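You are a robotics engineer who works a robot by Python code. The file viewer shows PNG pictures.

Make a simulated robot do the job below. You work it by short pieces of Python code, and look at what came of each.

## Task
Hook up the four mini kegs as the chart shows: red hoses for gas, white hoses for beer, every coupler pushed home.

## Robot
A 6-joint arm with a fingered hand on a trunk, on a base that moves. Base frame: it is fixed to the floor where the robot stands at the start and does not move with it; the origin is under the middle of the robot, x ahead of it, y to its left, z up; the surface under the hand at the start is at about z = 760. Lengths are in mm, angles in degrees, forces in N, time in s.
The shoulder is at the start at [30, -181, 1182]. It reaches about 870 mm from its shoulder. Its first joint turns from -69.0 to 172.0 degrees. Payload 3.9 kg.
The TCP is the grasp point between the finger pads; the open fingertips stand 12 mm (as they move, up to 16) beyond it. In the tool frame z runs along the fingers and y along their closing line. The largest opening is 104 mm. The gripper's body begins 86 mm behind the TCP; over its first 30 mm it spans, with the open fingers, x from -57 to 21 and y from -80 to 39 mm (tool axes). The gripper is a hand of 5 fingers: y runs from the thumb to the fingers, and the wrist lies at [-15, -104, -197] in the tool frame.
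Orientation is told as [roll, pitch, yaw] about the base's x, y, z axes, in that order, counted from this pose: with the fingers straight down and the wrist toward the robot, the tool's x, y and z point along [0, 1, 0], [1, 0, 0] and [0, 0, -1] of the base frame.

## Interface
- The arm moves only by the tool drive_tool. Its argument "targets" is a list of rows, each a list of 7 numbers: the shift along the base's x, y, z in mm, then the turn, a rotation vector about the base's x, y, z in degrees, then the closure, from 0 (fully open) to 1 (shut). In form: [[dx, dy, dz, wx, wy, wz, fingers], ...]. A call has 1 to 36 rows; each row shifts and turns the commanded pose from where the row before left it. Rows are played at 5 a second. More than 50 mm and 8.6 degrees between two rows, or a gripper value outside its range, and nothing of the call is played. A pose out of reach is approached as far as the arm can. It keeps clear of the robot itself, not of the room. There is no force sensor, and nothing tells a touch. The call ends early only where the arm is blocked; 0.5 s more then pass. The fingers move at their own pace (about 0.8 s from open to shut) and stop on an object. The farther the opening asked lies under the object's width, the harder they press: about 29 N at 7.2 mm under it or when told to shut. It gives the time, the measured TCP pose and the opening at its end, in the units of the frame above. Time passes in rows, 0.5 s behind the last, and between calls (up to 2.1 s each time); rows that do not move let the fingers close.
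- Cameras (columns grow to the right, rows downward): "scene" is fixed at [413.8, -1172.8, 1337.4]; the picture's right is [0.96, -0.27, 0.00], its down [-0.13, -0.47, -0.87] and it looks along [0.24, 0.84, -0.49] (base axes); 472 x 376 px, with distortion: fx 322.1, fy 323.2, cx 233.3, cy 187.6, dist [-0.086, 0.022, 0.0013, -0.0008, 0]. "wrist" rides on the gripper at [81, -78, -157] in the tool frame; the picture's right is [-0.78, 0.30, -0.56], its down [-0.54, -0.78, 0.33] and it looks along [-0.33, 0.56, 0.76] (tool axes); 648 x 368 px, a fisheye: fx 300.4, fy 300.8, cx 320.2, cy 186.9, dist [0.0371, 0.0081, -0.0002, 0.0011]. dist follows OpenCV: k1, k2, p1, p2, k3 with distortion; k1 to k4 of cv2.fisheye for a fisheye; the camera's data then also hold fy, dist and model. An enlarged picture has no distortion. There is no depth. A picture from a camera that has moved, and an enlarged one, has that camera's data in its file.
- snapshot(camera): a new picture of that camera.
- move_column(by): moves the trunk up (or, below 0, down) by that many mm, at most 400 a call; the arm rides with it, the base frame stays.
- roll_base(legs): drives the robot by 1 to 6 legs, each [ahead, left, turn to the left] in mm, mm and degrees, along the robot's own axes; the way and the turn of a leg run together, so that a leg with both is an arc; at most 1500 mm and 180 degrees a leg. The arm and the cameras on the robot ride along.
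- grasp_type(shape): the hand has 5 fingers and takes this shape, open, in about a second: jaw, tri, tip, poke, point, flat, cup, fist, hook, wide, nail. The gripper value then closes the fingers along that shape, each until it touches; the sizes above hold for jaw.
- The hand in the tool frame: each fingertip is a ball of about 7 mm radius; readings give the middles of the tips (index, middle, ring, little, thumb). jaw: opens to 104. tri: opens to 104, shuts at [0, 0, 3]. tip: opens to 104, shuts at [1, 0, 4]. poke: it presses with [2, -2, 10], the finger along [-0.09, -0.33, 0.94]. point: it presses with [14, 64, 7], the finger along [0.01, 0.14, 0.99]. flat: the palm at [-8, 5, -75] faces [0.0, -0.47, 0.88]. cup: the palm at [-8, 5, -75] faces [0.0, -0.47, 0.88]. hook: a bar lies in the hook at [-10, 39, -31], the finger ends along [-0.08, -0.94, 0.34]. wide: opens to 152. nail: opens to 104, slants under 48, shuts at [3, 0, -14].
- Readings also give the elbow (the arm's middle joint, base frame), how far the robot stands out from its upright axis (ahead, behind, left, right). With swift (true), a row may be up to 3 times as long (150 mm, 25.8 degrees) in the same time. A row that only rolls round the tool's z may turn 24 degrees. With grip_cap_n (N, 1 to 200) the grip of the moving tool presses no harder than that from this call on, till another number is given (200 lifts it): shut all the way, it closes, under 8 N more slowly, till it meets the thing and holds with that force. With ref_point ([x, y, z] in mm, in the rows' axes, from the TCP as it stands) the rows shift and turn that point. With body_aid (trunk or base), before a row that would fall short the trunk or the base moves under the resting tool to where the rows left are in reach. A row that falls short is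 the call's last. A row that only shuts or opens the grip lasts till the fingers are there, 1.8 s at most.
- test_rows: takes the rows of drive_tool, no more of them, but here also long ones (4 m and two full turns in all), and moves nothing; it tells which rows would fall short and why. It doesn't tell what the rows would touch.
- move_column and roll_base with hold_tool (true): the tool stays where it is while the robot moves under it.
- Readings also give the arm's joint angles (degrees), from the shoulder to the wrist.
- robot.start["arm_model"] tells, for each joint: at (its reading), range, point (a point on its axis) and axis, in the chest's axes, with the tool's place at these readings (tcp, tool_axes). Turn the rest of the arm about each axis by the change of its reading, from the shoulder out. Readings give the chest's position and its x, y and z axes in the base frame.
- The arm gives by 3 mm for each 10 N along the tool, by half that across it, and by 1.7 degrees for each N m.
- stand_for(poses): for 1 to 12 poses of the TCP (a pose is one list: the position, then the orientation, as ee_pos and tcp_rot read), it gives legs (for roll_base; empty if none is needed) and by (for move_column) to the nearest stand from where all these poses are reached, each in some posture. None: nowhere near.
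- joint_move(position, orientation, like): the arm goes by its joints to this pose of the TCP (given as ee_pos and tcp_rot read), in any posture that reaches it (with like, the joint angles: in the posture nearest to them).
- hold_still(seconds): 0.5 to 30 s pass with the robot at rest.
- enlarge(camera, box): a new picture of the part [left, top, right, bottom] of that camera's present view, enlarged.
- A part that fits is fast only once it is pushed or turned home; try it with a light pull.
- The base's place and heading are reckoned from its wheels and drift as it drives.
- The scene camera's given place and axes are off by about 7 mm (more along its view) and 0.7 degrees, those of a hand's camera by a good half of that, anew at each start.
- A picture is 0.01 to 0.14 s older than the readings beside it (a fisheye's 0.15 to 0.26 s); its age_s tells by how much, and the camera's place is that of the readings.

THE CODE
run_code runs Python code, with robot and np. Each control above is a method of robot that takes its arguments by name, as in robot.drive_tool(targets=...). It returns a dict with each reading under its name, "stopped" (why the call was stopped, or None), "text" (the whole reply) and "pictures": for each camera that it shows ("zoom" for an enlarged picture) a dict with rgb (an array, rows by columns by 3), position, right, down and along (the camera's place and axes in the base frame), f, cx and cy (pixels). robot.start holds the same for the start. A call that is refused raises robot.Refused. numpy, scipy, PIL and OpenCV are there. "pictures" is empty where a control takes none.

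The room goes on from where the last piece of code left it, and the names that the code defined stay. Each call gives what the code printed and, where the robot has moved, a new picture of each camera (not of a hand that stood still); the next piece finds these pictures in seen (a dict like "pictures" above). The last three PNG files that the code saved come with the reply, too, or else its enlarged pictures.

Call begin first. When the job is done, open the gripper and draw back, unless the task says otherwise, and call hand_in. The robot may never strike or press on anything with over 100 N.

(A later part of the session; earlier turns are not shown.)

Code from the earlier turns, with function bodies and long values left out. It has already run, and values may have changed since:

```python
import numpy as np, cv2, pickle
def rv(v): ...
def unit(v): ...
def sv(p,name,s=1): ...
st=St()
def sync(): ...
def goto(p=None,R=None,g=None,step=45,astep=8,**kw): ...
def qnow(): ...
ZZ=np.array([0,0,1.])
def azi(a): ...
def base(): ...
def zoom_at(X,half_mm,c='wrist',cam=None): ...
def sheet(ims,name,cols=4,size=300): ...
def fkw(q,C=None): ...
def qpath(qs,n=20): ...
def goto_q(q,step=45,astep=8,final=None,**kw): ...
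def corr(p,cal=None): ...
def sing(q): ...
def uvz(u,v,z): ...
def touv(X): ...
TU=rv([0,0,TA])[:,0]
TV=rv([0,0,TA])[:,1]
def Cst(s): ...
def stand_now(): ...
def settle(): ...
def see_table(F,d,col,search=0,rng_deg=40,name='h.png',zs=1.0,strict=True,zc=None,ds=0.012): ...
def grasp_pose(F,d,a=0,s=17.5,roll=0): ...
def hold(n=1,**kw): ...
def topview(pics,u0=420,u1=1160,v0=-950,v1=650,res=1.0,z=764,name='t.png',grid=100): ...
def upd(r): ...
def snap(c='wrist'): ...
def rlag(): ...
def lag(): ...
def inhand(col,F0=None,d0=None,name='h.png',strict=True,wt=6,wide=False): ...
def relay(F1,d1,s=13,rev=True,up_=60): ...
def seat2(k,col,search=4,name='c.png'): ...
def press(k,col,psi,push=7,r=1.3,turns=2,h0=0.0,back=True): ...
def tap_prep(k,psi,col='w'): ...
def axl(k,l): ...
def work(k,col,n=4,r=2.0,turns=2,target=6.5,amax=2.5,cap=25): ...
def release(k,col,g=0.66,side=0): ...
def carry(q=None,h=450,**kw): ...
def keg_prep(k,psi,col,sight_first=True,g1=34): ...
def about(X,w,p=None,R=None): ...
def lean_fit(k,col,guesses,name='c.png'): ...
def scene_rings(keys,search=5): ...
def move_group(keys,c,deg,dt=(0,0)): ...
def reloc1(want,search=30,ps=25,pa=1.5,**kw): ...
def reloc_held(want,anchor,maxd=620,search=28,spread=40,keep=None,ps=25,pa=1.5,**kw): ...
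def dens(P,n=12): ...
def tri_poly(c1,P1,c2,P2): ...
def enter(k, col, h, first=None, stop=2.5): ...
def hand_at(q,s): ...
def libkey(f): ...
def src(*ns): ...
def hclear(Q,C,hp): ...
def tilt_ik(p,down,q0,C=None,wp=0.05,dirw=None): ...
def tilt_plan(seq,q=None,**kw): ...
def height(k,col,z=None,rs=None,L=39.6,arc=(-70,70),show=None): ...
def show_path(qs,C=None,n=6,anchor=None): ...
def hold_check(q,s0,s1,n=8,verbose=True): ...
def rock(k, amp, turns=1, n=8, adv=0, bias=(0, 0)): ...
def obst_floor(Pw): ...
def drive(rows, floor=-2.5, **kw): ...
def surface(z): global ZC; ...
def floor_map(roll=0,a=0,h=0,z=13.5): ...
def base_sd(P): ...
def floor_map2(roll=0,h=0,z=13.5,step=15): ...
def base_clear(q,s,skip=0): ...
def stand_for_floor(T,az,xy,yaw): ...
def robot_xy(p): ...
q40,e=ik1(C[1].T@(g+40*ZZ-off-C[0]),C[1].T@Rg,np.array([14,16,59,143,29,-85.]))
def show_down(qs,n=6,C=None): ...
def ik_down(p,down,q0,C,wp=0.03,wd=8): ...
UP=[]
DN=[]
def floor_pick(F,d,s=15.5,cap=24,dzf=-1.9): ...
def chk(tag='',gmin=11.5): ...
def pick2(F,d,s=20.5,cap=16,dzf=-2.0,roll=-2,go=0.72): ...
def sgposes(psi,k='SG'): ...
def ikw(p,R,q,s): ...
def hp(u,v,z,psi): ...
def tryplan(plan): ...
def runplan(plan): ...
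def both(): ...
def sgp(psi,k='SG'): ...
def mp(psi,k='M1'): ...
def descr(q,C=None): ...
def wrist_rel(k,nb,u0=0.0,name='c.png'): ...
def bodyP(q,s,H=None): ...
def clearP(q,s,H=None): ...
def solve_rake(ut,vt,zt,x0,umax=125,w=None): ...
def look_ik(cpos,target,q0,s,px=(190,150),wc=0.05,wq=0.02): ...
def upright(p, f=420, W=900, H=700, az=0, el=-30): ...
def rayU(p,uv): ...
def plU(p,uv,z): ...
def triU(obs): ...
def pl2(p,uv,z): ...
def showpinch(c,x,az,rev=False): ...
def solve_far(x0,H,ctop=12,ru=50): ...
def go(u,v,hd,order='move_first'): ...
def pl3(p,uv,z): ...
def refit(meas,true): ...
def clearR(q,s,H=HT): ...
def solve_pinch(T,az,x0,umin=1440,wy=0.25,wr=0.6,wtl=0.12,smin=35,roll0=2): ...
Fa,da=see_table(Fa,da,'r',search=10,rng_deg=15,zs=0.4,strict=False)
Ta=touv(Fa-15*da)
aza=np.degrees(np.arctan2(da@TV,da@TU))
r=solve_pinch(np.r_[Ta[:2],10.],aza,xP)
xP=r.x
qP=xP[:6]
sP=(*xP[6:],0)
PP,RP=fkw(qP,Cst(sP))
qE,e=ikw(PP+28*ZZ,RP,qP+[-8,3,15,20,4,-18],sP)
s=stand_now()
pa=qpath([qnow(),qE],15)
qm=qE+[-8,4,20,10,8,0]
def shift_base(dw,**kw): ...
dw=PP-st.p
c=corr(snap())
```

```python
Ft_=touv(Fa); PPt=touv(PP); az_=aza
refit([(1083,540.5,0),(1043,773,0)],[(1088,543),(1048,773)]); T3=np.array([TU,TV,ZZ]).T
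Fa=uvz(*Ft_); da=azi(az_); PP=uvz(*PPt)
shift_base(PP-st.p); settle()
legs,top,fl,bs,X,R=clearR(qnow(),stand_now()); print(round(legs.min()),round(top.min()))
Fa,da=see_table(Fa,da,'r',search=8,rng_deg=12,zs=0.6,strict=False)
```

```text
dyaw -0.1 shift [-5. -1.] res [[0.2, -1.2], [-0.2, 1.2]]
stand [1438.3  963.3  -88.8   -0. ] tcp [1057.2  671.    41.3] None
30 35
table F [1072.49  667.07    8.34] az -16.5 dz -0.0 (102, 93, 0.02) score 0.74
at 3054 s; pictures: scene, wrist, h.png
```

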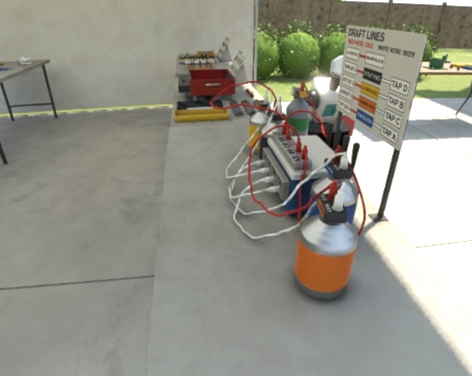

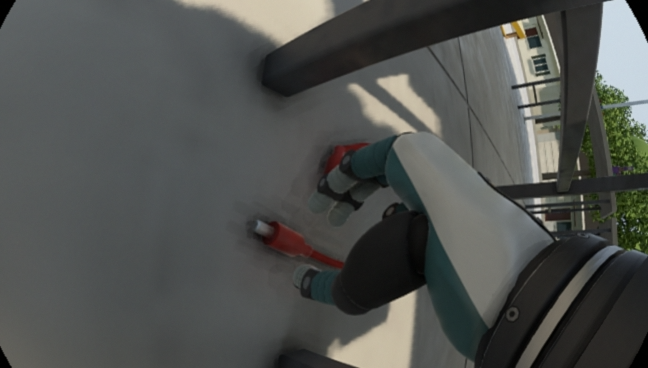

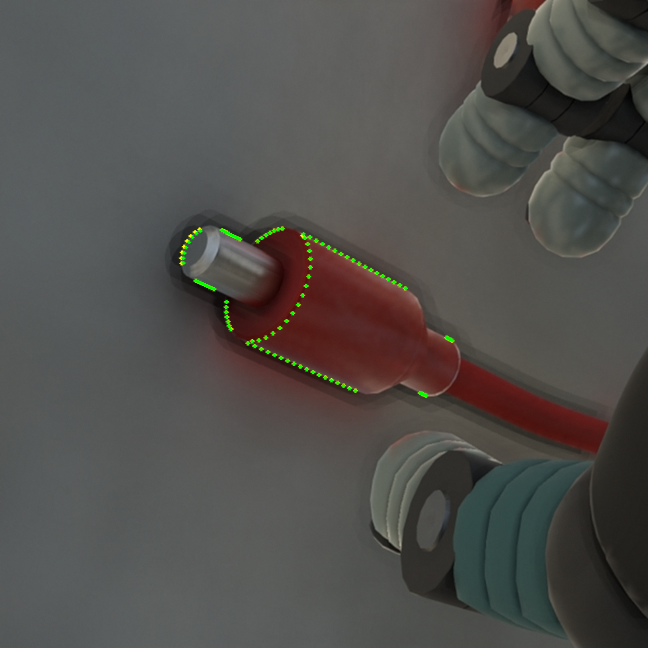

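```python
goto(g=0.72); tips=np.array(st.r['fingertips'])[[0,1,4]]; R=st.R.copy()
c_=(tips[0]+tips[1])/4+tips[2]/2
T=Fa-14.5*da; p=T-R@c_; p[2]=7.6-(tips@R.T)[:,2].min(); print(touv(p),(p+tips@R.T)[:,2])
q1,e=ikw(p,R,qP,stand_now()); legs,top,fl,bs,X,_=clearR(q1,stand_now()); print(q1.round(),e,round(legs.min()),round(top.min()),round(bs.min()),sing(q1))
sync(); goto(p+12*ZZ,R,step=6); goto(p+4*ZZ,R,step=3); settle(); print(touv(st.p),qnow().round())
goto(p,R,step=2); settle(); print(touv(st.p),qnow().round(),(st.p+tips@st.R.T)[:,2])
z=corr(zoom_at(Fa-12*da,36,cam=corr(snap()))); sv(z,'h.png')
```

```text
[1059.93  670.37   17.65] [ 7.6  15.98 16.69]
[  24.   15.   39.  127.   19. -105.] 0.012155689984309114 33 43 44 [30.92]
[1060.74  670.4    21.9 ] [  22.   15.   43.  130.   21. -108.]
[1060.23  670.31   17.8 ] [  24.   14.   40.  127.   20. -105.] [ 7.75 16.13 16.84]
at 3059 s; pictures: scene, wrist, h.png
```

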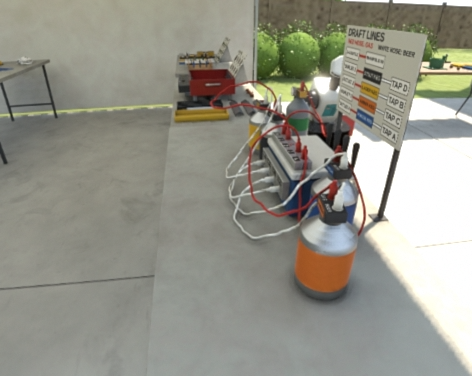

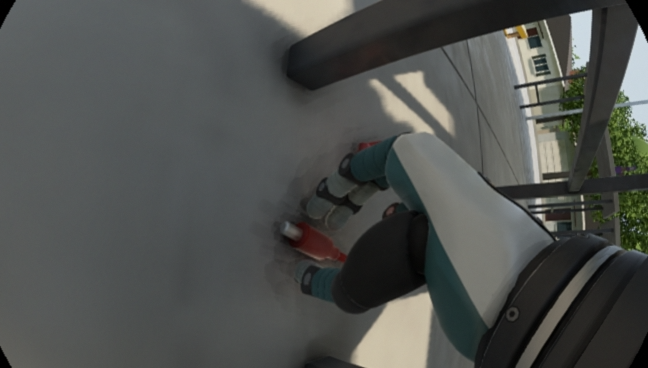

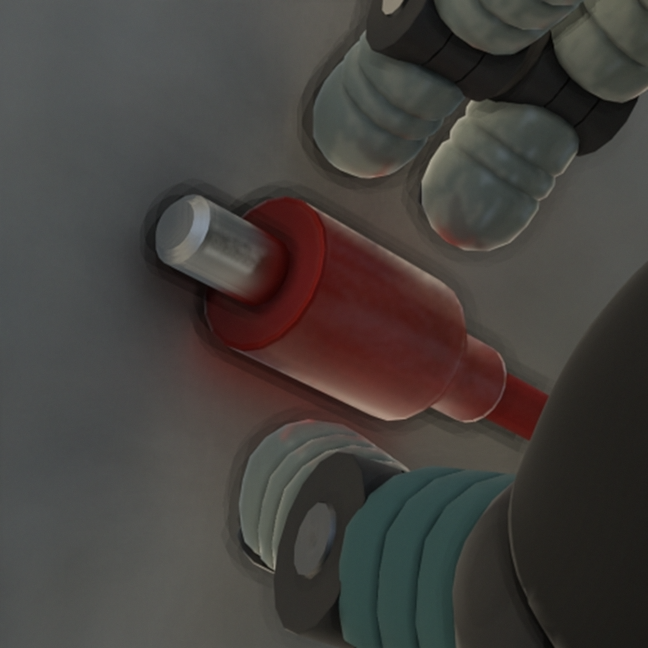

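```python
goto(g=1.0,grip_cap_n=9); hold(3); print(st.r['finger_gap'],st.r['fingertips'])
z0=corr(zoom_at(Fa-12*da,36,cam=corr(snap())))
goto(st.cp+5*ZZ,step=2.5); settle(); print(st.r['finger_gap'])
z1=corr(zoom_at(Fa-12*da+5*ZZ,36,cam=corr(snap()))); sheet([z0['rgb'],z1['rgb']],'h.png',cols=2,size=600)
```

```text
10.5 [[7.9, 10.4, 4.9], [-7.8, 9.6, 3.6], [-24.9, -5.9, -61.6], [-36.5, -6.9, -66.7], [0.0, -13.9, 1.1]]
5.7
at 3063 s; pictures: scene, wrist, h.png
```

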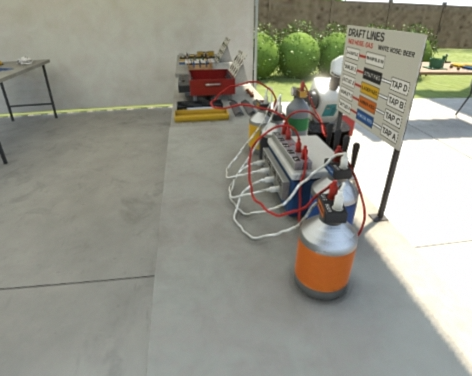

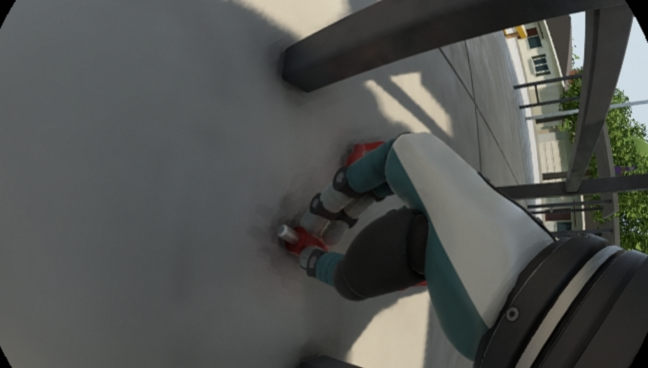

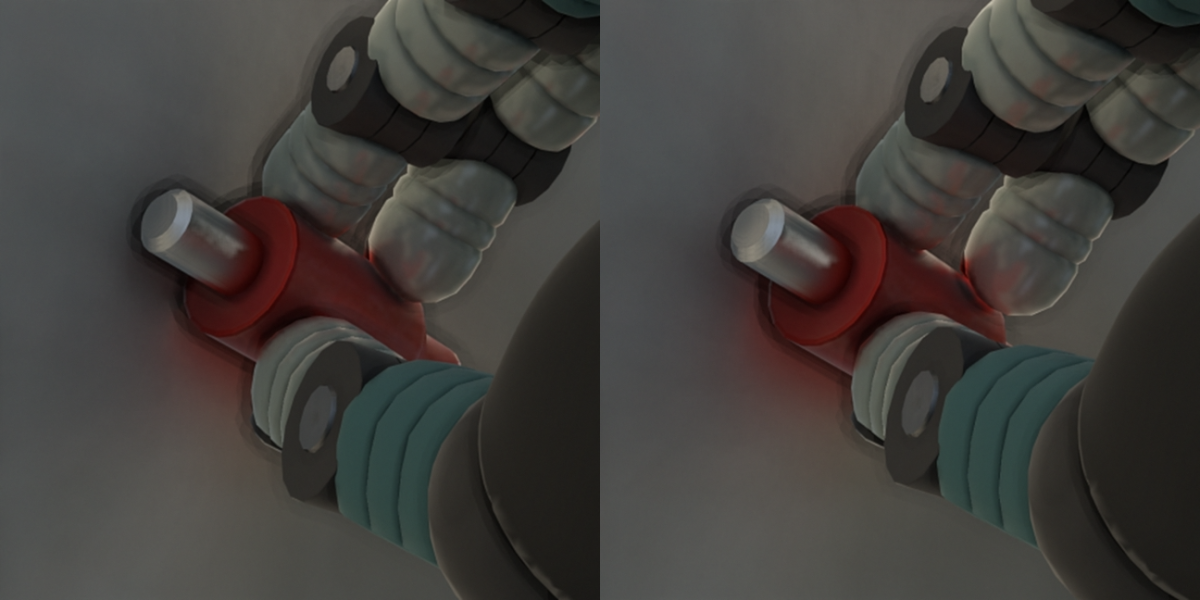

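```python
goto(g=0.70); settle()
Fa,da=see_table(Fa,da,'r',search=6,rng_deg=20,zs=0.6,strict=False,name=None)
tips=np.array(st.r['fingertips'])[[0,1,4]]; c_=(tips[0]+tips[1])/4+tips[2]/2
R0_=st.cR.copy(); xh=unit(R0_[:,0]*[1,1,0]); yh=np.cross(-ZZ,xh)
best=None
for dyaw,dt_,dr_ in [(0,0,0),(-8,4,3),(-12,6,4),(-16,8,5),(-20,10,5),(-25,12,6)]:
    R=rv(ZZ*dyaw)@rv(yh*dt_)@rv(xh*dr_)@R0_
    if (R@[1,0,0])[2]<(R0_@[1,0,0])[2]: R=rv(ZZ*dyaw)@rv(-yh*dt_)@rv(xh*dr_)@R0_
    if (R@[0,1,0])[2]<(R0_@[0,1,0])[2]-0.01: R=rv(ZZ*dyaw)@rv(-2*rv(ZZ*0)@xh*dr_)@rv(-ZZ*dyaw)@R
    T=Fa-16*da; p=T-R@c_; p[2]=7.2-(tips@R.T)[:,2].min()
    q1,e=ikw(p,R,qP,stand_now()); legs,top,fl,bs,X,_=clearR(q1,stand_now()); print(dyaw,dt_,dr_,(p+tips@R.T)[:,2].round(1),q1.round(),round(e,1),round(legs.min()),round(top.min()),round(bs.min()),sing(q1).round())
```

```text
table F [1073.29  670.46    9.38] az -17.9 dz -0.0 (97, 87, 0.032) score 0.73
0 0 0 [ 7.2 12.9 16. ] [  25.   14.   38.  124.   19. -102.] 0.0 30 43 42 [28.]
-8 4 3 [ 7.2 11.8 13.1] [ 25.  14.  36. 118.  20. -87.] 0.0 26 46 37 [24.]
-12 6 4 [ 7.2 11.2 12. ] [ 26.  13.  35. 116.  20. -81.] 0.0 25 46 36 [22.]
-16 8 5 [ 7.2 10.6 10.9] [ 26.  13.  34. 113.  21. -75.] 0.0 24 48 33 [20.]
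-20 10 5 [ 7.2 10.  10.6] [ 26.  13.  33. 115.  21. -72.] 0.0 22 47 34 [20.]
-25 12 6 [7.2 9.4 9.4] [ 27.  13.  31. 112.  22. -65.] 0.0 23 49 32 [17.]
at 3065 s; pictures: scene, wrist, 4413_zoom.png
```

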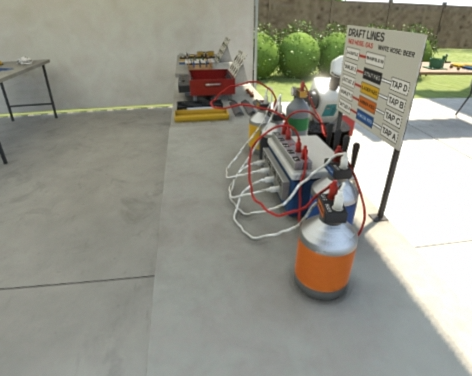

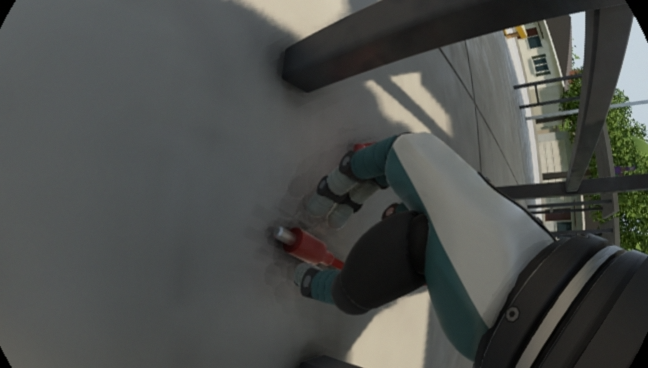

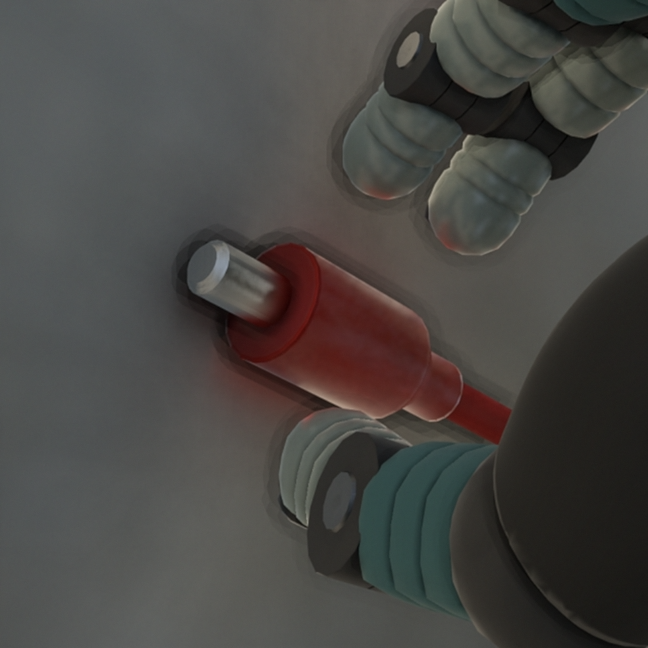

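```python
dyaw,dt_,dr_=(-16,8,5)
R=rv(ZZ*dyaw)@rv(yh*dt_)@rv(xh*dr_)@R0_
if (R@[1,0,0])[2]<(R0_@[1,0,0])[2]: R=rv(ZZ*dyaw)@rv(-yh*dt_)@rv(xh*dr_)@R0_
if (R@[0,1,0])[2]<(R0_@[0,1,0])[2]-0.01: R=rv(ZZ*dyaw)@rv(-2*xh*dr_)@rv(-ZZ*dyaw)@R
goto(g=0.64); tips=np.array(st.r['fingertips'])[[0,1,4]]
T=Fa-15*da; p=T-R@c_; p[2]=7.3-(tips@R.T)[:,2].min(); print((p+tips@R.T)[:,2])
goto(st.cp+4*ZZ); goto(p+8*ZZ,R,step=4,astep=3); goto(p+3*ZZ,R,step=3); goto(p,R,step=1.5); settle(); print(touv(st.p),qnow().round(),(st.p+tips@st.R.T)[:,2])
z0=corr(zoom_at(Fa-12*da,36,cam=corr(snap())))
goto(g=1.0,grip_cap_n=10); hold(3); print(st.r['finger_gap'],st.r['fingertips'])
z1=corr(zoom_at(Fa-12*da,36,cam=corr(snap()))); sheet([z0['rgb'],z1['rgb']],'h.png',cols=2,size=600)
```

```text
[ 7.3  11.06 10.24]
[1059.53  671.     13.7 ] [ 26.  13.  35. 112.  22. -74.] [ 8.04 11.8  10.4 ]
15.3 [[8.8, 8.6, 4.2], [-8.5, 14.5, 3.4], [-25.4, -7.0, -57.7], [-35.3, -8.2, -64.2], [0.0, -17.5, 1.6]]
at 3072 s; pictures: scene, wrist, h.png
```

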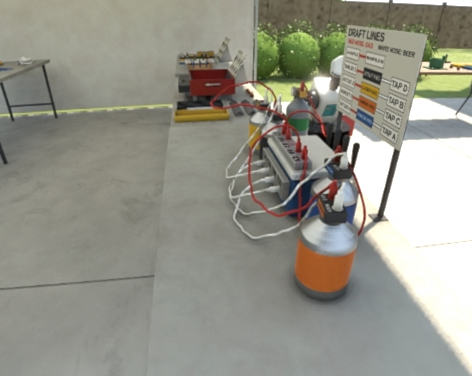

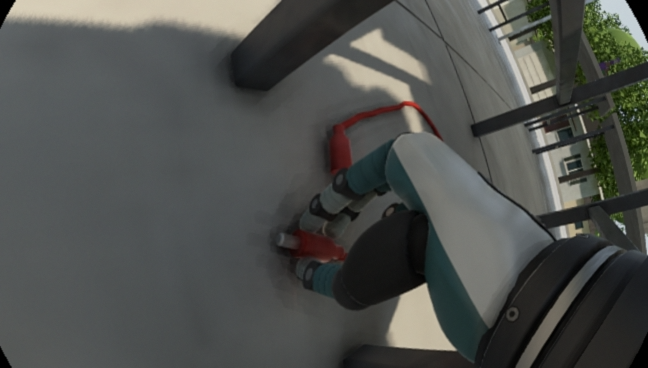

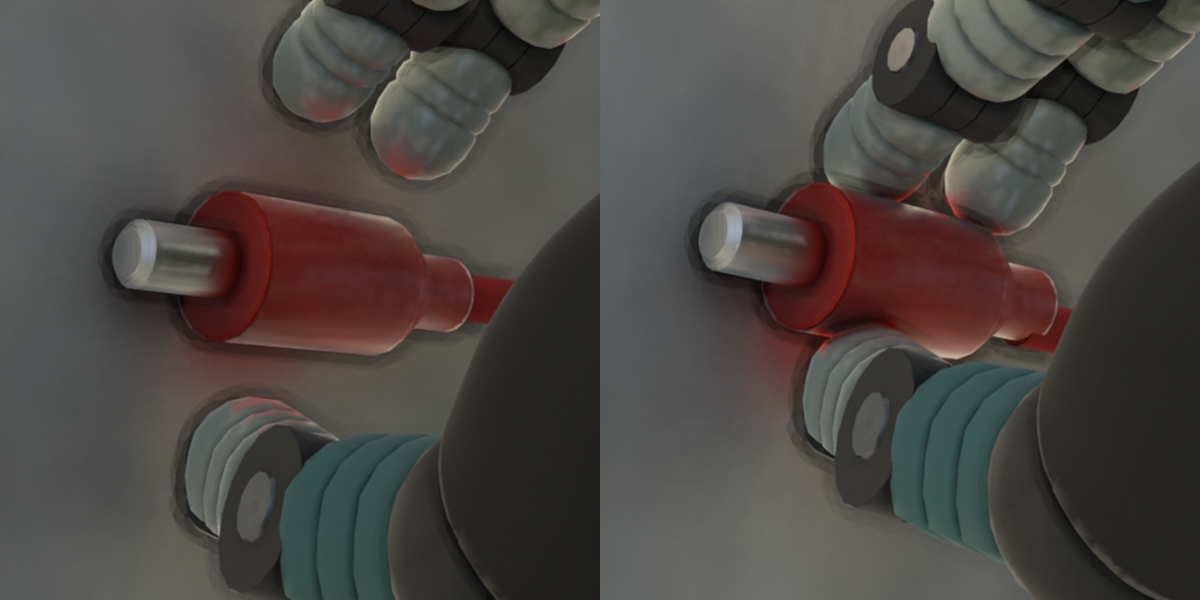

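```python
goto(st.cp+3*ZZ,step=1.5); settle(); print(st.r['finger_gap'])
shift_base(120*TU); print(st.r['finger_gap'])
```

```text
12.7
stand [1557.6  964.4  -88.9   -0. ] tcp [1182.2  675.3   14.7] None
12.6
at 3075 s; pictures: scene, wrist
```

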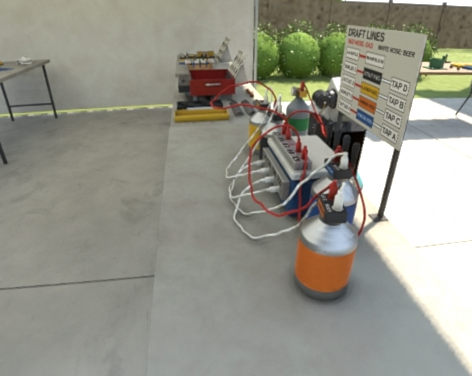

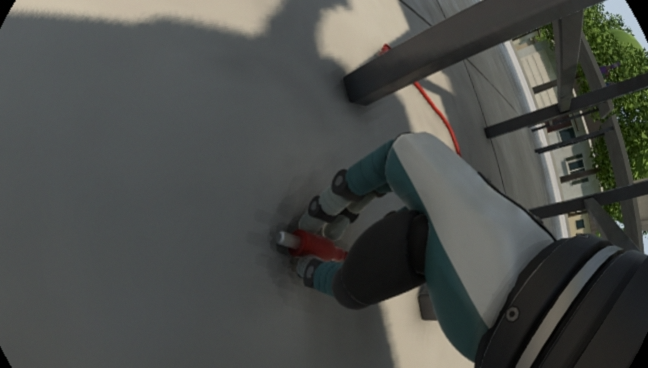

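```python
ims=[]
for i in range(4):
    shift_base(210*TU); print(st.r['finger_gap']); ims.append(snap()['rgb'])
    if st.r['finger_gap']<8: break
sv(np.vstack([np.hstack(ims[:2]),np.hstack((ims+ims)[2:4])]),'a.png')
```

```text
stand [1762.9  964.3  -89.    -0. ] tcp [1388.4  676.3   16.1] None
12.6
stand [1979.6  965.8  -88.9   -0. ] tcp [1602.4  676.2   15.4] None
12.6
stand [2189.1  965.7  -88.7   -0. ] tcp [1813.8  677.3   16.4] None
12.5
stand [2402.3  965.9  -88.6   -0. ] tcp [2025.3  676.6   15.4] None
13.4
at 3083 s; pictures: scene, wrist, a.png
```

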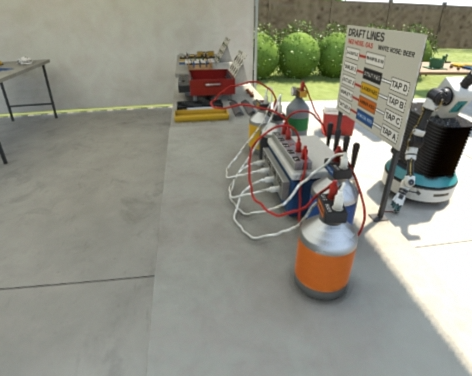

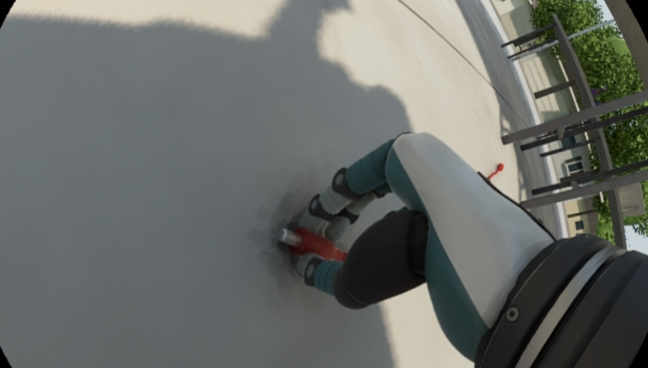

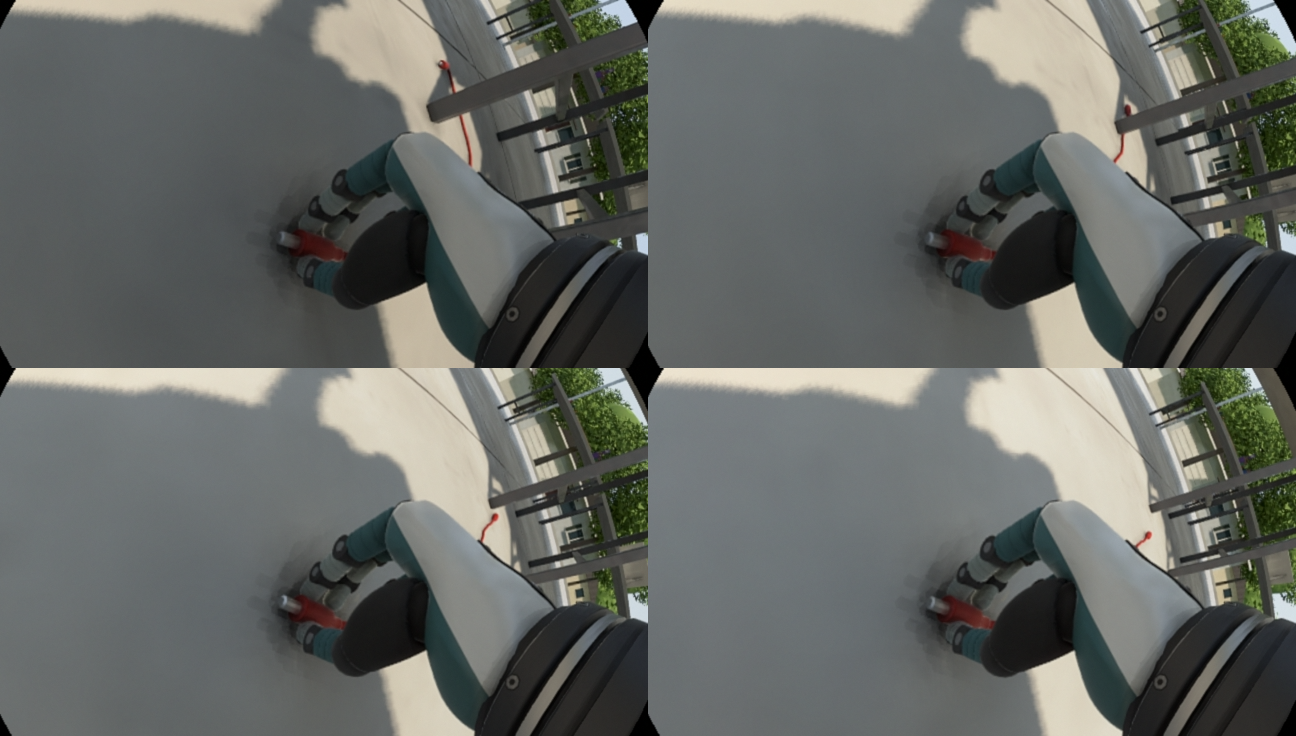

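```python
goto(st.cp-2*ZZ); goto(g=0.62); goto(st.cp+30*ZZ,step=8); settle()
Fa,da=see_table(st.p*[1,1,0]+[0,0,9]+15*azi(-20),azi(-20),'r',search=12,rng_deg=25,zs=0.6,strict=False)
aza=np.degrees(np.arctan2(da@TV,da@TU)); T=touv(Fa-15.5*da); sF=stand_for_floor(T,aza,(298,-366),34); print(sF,qnow().round())
sF=tuple(sF[:3])+(0,)
g,Rg=grasp_pose(Fa,da,s=15.5); q1,e=ikw(g,Rg,np.array([28,12,34,120,24,-62.]),sF); print(q1.round(),e,sing(q1),np.min(base_clear(q1,sF)))
```

```text
table F [2043.89  677.73    7.3 ] az -14.9 dz -0.05 (102, 91, 0.057) score 0.87
(np.float64(2108.449169635788), np.float64(1146.9212131355198), np.float64(-48.85333478355412), 0) [ 15.  16.  55. 136.  27. -96.]
[ 26.  12.  36. 118.  21. -64.] 0.022847494895101704 [25.08] 26.516297022534673
at 3088 s; pictures: scene, wrist, h.png
```

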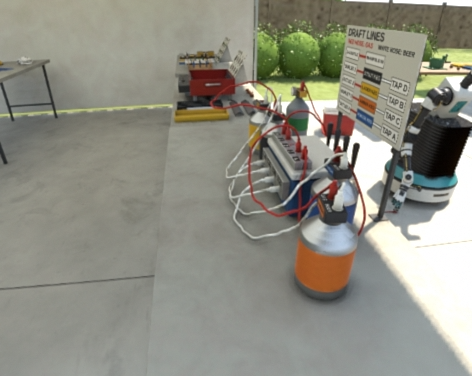

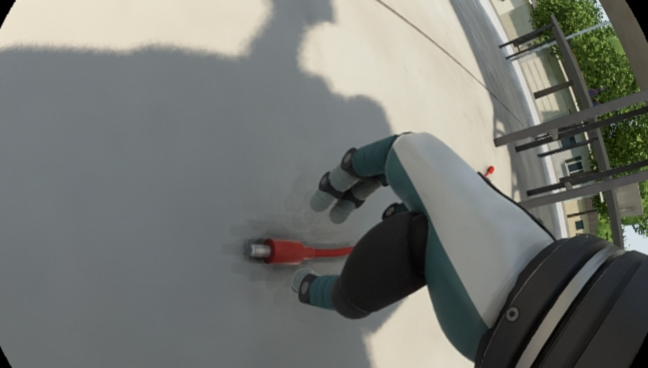

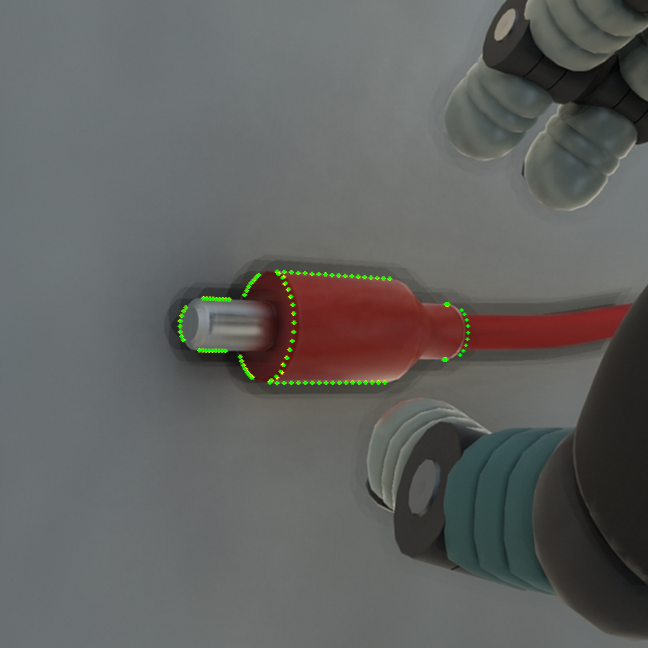

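```python
sync(); goto_q(np.array([8,18,72,146,33,-84.]),step=15,astep=4); print(touv(st.p))
go(sF[0],sF[1],sF[2],'turn_first'); print(touv(st.p))
settle(); Fa,da=see_table(Fa,da,'r',search=20,rng_deg=15,zs=0.6,strict=False)
aza=np.degrees(np.arctan2(da@TV,da@TU)); T=touv(Fa-15.5*da); print(stand_for_floor(T,aza,(298,-366),34),stand_now())
g,Rg=grasp_pose(Fa,da,s=15.5); q1,e=ikw(g,Rg,np.array([28,12,34,120,24,-62.]),stand_now()); print(q1.round(),e,sing(q1),np.min(base_clear(q1,stand_now())))
```

```text
[2047.46  646.3    90.5 ]
stand [2101. 1164.  -50.   -0.]
[2025.69  692.75   88.8 ]
table F [2034.34  684.9     7.73] az -16.3 dz -0.02 (103, 69, 0.08) score 0.79
(np.float64(2110.9779151759362), np.float64(1152.2794129260326), np.float64(-50.33280699151119), 0) (np.float64(2100.9577424867525), np.float64(1163.7528445523678), np.float64(-50.2660292960816), -0.0)
[ 29.  12.  33. 118.  21. -64.] 0.028792506191271234 [20.87] 34.94407337816389
at 3094 s; pictures: scene, wrist, h.png
```

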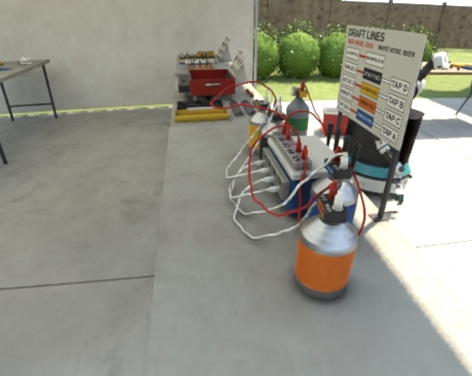

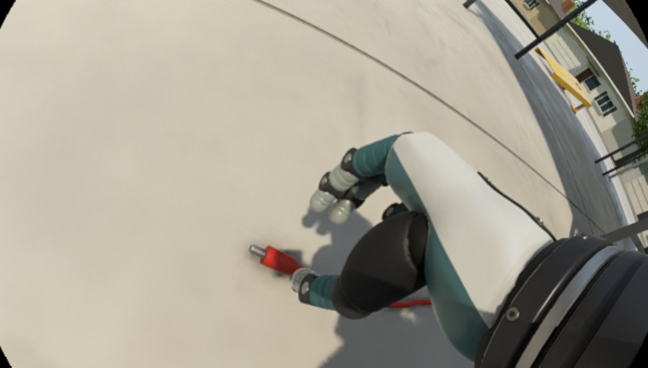

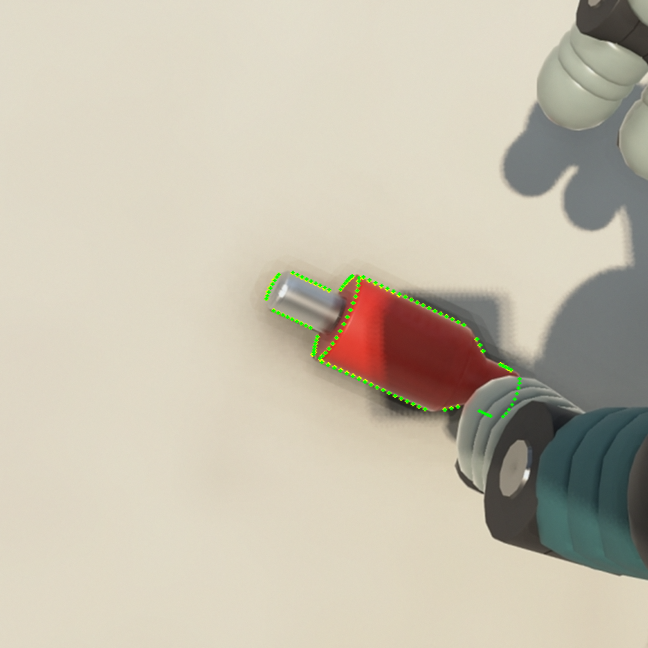

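```python
shift_base(8*TU-9*TV); settle(); Fa,da=see_table(Fa,da,'r',search=6,rng_deg=8,zs=0.6,strict=False,name=None)
g,Rg=grasp_pose(Fa,da,s=15.5); q1,e=ikw(g+40*ZZ,Rg,q40,stand_now()); print(q1.round(),e)
sync(); goto(g=0.7); goto_q(q1,step=12,astep=4,final=(g+40*ZZ,Rg)); settle()
r_=floor_pick(Fa,da); print(st.r['finger_gap'],st.Ft,st.dt,touv(st.p),qnow().round())
```

```text
stand [2108.8 1157.9  -50.8   -0. ] tcp [2033.3  683.2   91.2] None
table F [2033.89  683.92    7.78] az -15.7 dz -0.02 (92, 64, 0.099) score 0.58
[ 15.  17.  59. 143.  28. -87.] 0.005050003264090998
table F [2033.65  683.64    6.78] az -16.2 dz -0.02 (104, 89, 0.057) score 0.0
3 [ 1.57 -1.02 -0.79] [ 1.1 -1.5  2.2] [ 26.  13.  37. 121.  21. -67.]
0 [ 0.92 -0.74 -0.47] [ 0.6 -1.  -0.5] [ 27.  12.  34. 116.  21. -62.]
-1.9 [0.18 0.59 0.76] [ 0.4  0.5 -1.1] [ 28.  12.  32. 114.  20. -60.]
table F [2033.67  684.34    6.99] az -16.3 dz -0.02 (108, 93, 0.042) score 0.0
in tool [15.3   0.03  5.7 ]
closed 16.4 [-0.08  0.63  0.45]
13.2 [[8.3, 12.6, 2.3], [-9.8, 11.9, 3.1], [-24.4, -4.9, -66.4], [-37.7, -5.4, -71.6], [0.1, -13.0, 2.3]]
inhand F [15.14  1.17  5.65] tip [28.62  1.75  5.9 ] tilt 1.1 yaw 2.5 (89, 85, 0.039) gap 13.2
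13.2 [15.14  1.17  5.65] [1.   0.04 0.02] [2020.3   688.11   31.87] [ 20.  15.  48. 134.  24. -78.]
at 3113 s; pictures: scene, wrist, h.png
```

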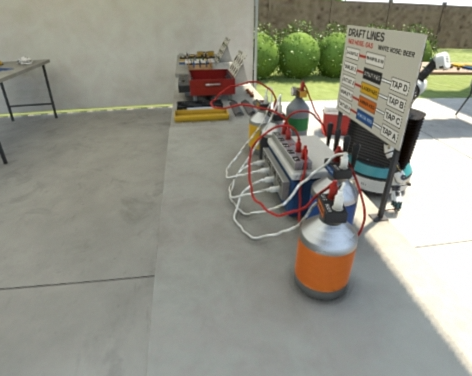

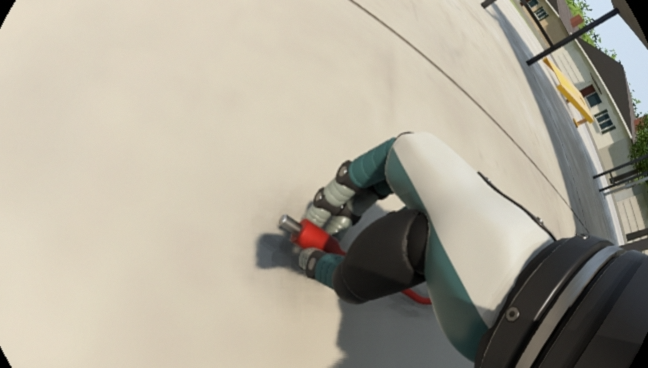

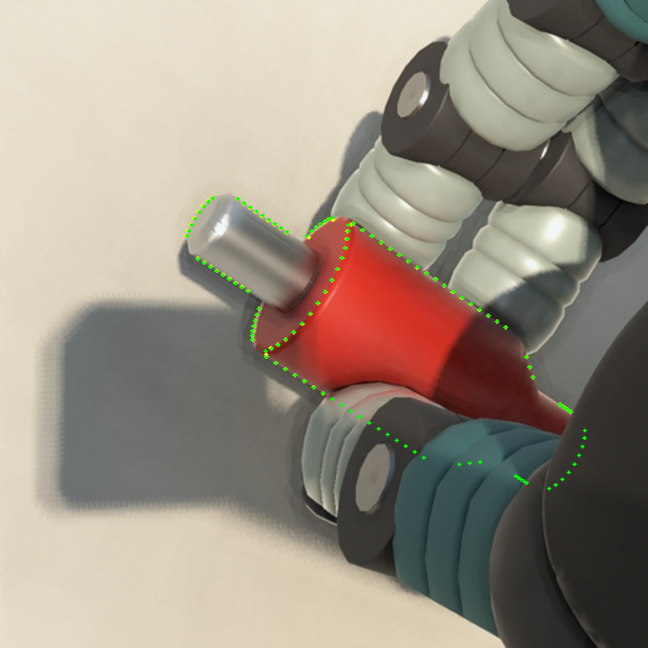

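```python
goto(st.cp-18.5*ZZ,step=4,floor=-10); goto(g=0.7,floor=-10); goto(st.cp+14*ZZ,step=5,floor=-10); settle()
Fa,da=see_table(Fa,da,'r',search=4,rng_deg=8,zs=1.0,strict=False,name=None)
r_=floor_pick(Fa,da,dzf=-3.5,cap=22); print(st.r['finger_gap'],st.Ft,st.dt,touv(st.p),qnow().round())
```

```text
table F [2034.9   684.29    7.21] az -15.1 dz -0.02 (103, 91, 0.047) score 0.9
table F [2034.29  684.48    6.35] az -15.1 dz -0.02 (106, 93, 0.057) score 0.0
3 [ 0.57 -0.17 -1.07] [ 0.5 -0.4  1.9] [ 26.  13.  37. 118.  21. -65.]
0 [ 0.34 -0.35 -1.01] [ 0.2 -0.4 -1. ] [ 27.  12.  34. 114.  20. -61.]
-3.5 [-0.22 -1.45  1.16] [-0.7 -1.3 -2.3] [ 30.  12.  28. 108.  19. -55.]
table F [2034.47  684.93    6.18] az -15.2 dz -0.02 (108, 93, 0.036) score 0.0
in tool [15.37 -1.9   5.36]
closed 31.5 [ 0.07 -3.09  0.81]
Traceback (most recent call last):
  File "code472", line 3, in <module>
    r_=floor_pick(Fa,da,dzf=-3.5,cap=22); print(st.r['finger_gap'],st.Ft,st.dt,touv(st.p),qnow().round())
  File "code360", line 8, in floor_pick
    assert 14<st.r['finger_gap']<21
           ^^^^^^^^^^^^^^^^^^^^^^^^
AssertionError
at 3128 s; pictures: scene, wrist, 4503_zoom.png, 4520_zoom.png, 4528_zoom.png
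```

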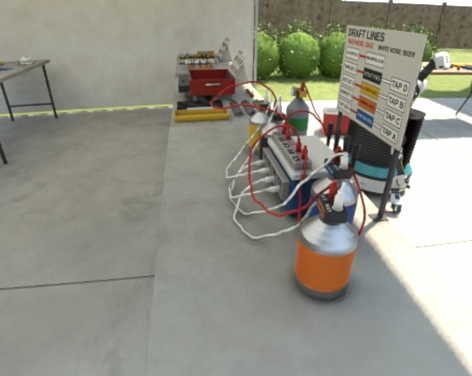

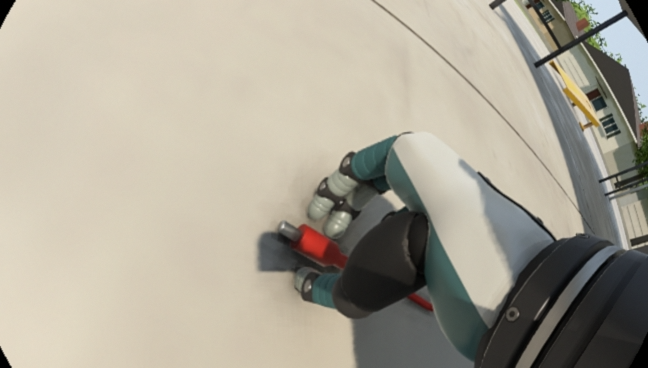

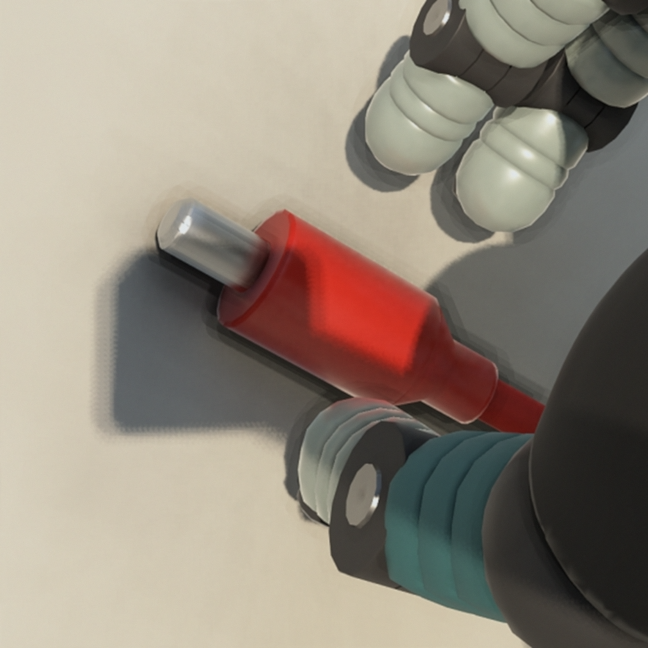

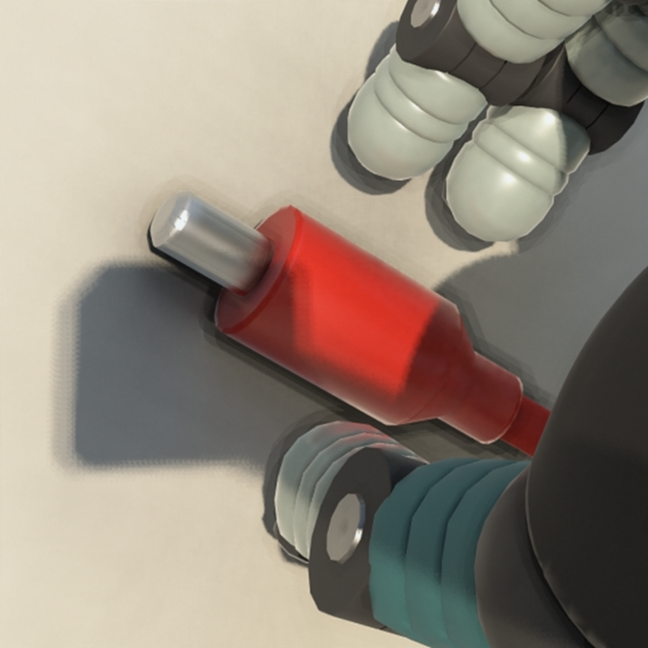

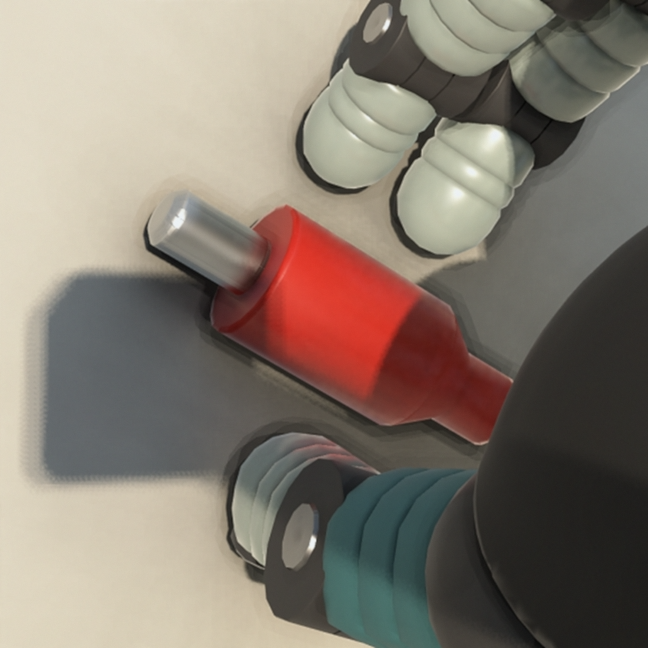

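```python
for i in range(5):
    goto(st.cp+0.5*ZZ,floor=-10); hold(3,floor=-10); print(st.r['finger_gap'],lag(),touv(st.p))
    if st.r['finger_gap']<20: break
print(st.g,st.r['fingertips'])
```

```text
31.0 [ 0.15 -2.58  0.91] [2019.47  685.92   11.71]
30.9 [ 0.17 -2.46  0.5 ] [2019.49  686.04   11.8 ]
30.9 [ 0.36 -2.41  0.01] [2019.68  686.1    11.81]
26.4 [ 1.33  0.17 -1.71] [2020.65  688.67   10.59]
19.1 [ 0.9   1.47 -1.01] [2020.23  689.98   11.79]
1.0 [[8.2, 11.0, 3.1], [-8.6, 10.9, 1.9], [-25.1, -4.5, -64.9], [-36.9, -4.0, -71.1], [-0.9, -20.6, 3.0]]
at 3134 s; pictures: scene, wrist
```

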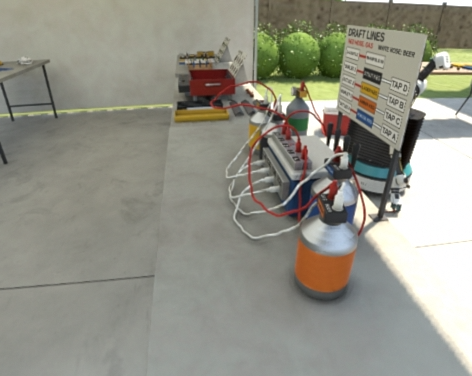

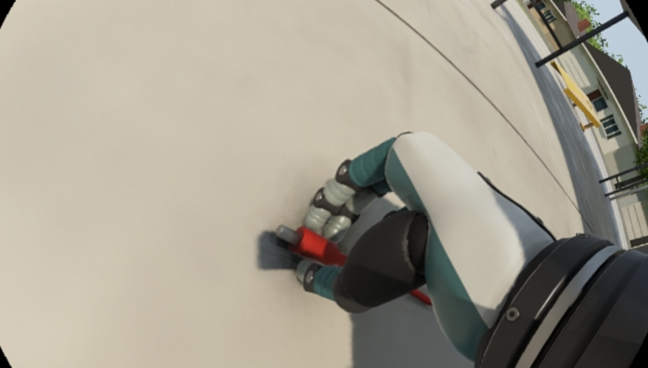

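```python
goto(st.cp+0.5*ZZ,floor=-10); hold(3,floor=-10); print(st.r['finger_gap'],lag(),st.r['fingertips'])
hold(3,floor=-10,grip_cap_n=20); print(st.r['finger_gap'],st.r['fingertips'])
goto(st.cp+19*ZZ,step=7,floor=-10); settle(); print(st.r['finger_gap'],st.r['fingertips'])
inhand('r',F0=(15.3,-2,5),d0=(1,0,0),strict=False)
```

```text
15.4 [ 0.78  1.42 -1.68] [[8.2, 9.6, 2.0], [-9.2, 9.2, 2.7], [-25.1, -4.5, -64.9], [-36.9, -4.0, -71.1], [-0.9, -20.6, 3.0]]
11.1 [[7.9, 6.2, 1.5], [-7.8, 6.2, 2.2], [-25.1, -4.5, -64.9], [-36.8, -5.2, -69.9], [-1.3, -19.5, 2.7]]
7.8 [[9.7, 7.9, 3.0], [-4.6, 10.0, 2.6], [-25.1, -4.5, -64.9], [-36.8, -5.2, -69.9], [-0.9, -17.2, 3.0]]
inhand F [15.07 -4.4   5.93] tip [28.52 -5.61  6.05] tilt 0.5 yaw -5.2 (85, 64, 0.047) gap 7.8
at 3138 s; pictures: scene, wrist, h.png
```

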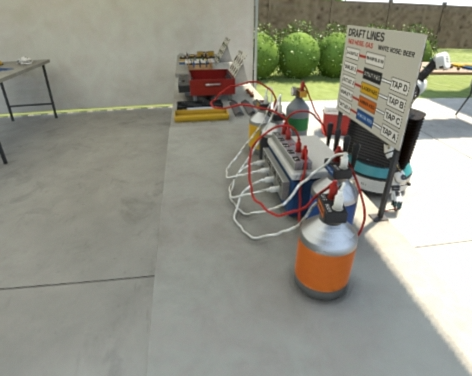

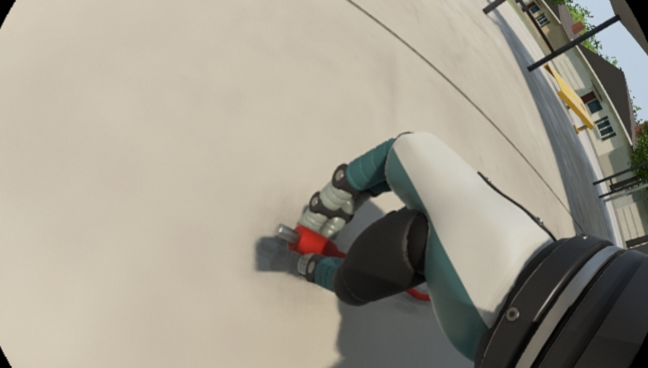

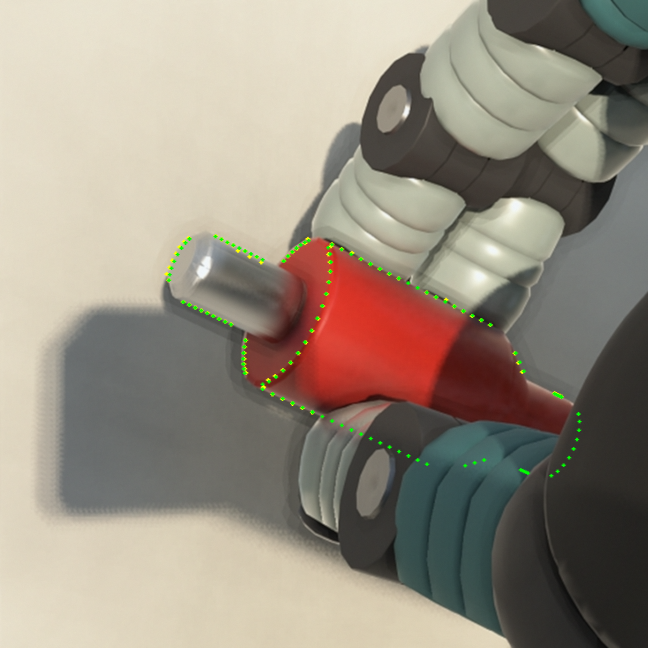

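```python
goto(st.cp-18*ZZ,step=4,floor=-10); goto(g=0.7,floor=-10); goto(st.cp+14*ZZ,step=5,floor=-10); settle()
Fa,da=see_table(Fa,da,'r',search=6,rng_deg=10,zs=1.0,strict=False,name=None)
r_=floor_pick(Fa,da,dzf=-1.6,cap=20); print(st.r['finger_gap'],st.Ft,st.dt,touv(st.p),qnow().round())
```

```text
table F [2037.24  687.53    6.73] az -9.7 dz -0.02 (101, 90, 0.038) score 0.89
table F [2038.01  688.32    6.  ] az -9.8 dz -0.03 (104, 96, 0.039) score 0.0
3 [ 0.31 -0.98 -0.05] [-0.1 -1.   2.9] [ 24.  13.  38. 116.  18. -67.]
0 [ 0.53 -0.88  0.93] [ 0.2 -1.   0.9] [ 26.  13.  36. 112.  18. -64.]
-1.6 [0.29 0.18 0.69] [ 0.3  0.1 -0.9] [ 27.  12.  34. 108.  18. -60.]
table F [2036.99  687.91    6.33] az -10.0 dz -0.03 (108, 99, 0.035) score 0.0
in tool [14.28  0.81  6.62]
closed 14.9 [ 0.02 -1.12 -0.24]
11.8 [[8.0, 14.0, 3.5], [-7.7, 12.7, 4.0], [-25.1, -3.4, -65.5], [-36.5, -5.5, -71.0], [0.4, -12.7, 2.2]]
inhand F [15.66  1.12  5.65] tip [29.16  1.11  5.73] tilt 0.4 yaw -0.0 (89, 80, 0.041) gap 11.8
11.8 [15.66  1.12  5.65] [ 1.   -0.    0.01] [2021.55  691.68   31.69] [ 18.  15.  49. 131.  20. -80.]
at 3161 s; pictures: scene, wrist, h.png
```

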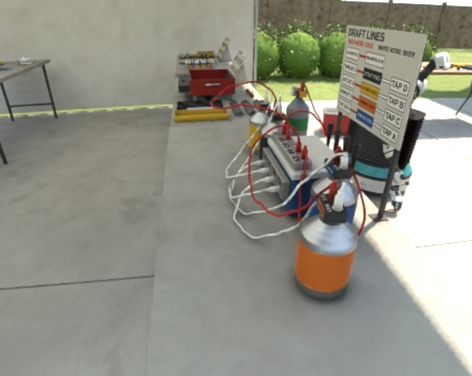

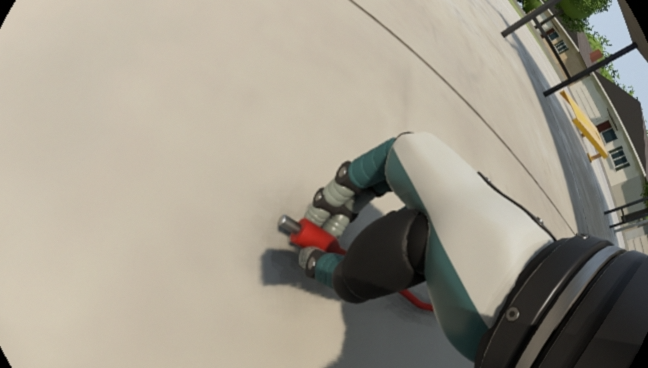

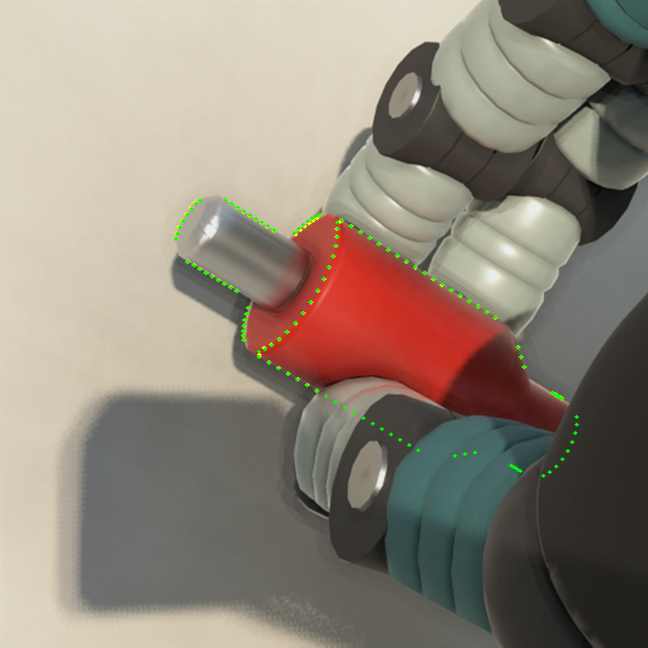

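```python
for q in UP: descr(np.array(q))
print(); 
for q in DN: descr(np.array(q),Cst((*stand_now()[:3],440)))
sync()
for q in [np.array([2,20,85,142,36,-84.])]+list(UP[:3]):
    goto_q(np.array(q,float),step=14,astep=4); sync(); print(touv(st.p).round(),st.r['finger_gap'])
    assert st.r['finger_gap']>8
inhand('r',strict=False)
```

```text
Traceback (most recent call last):
  File "code476", line 1, in <module>
    for q in UP: descr(np.array(q))
                       ~~~~~~~~^^^
ValueError: setting an array element with a sequence. The requested array has an inhomogeneous shape after 1 dimensions. The detected shape was (2,) + inhomogeneous part.
at 3161 s; pictures: none, as the robot has not moved
```

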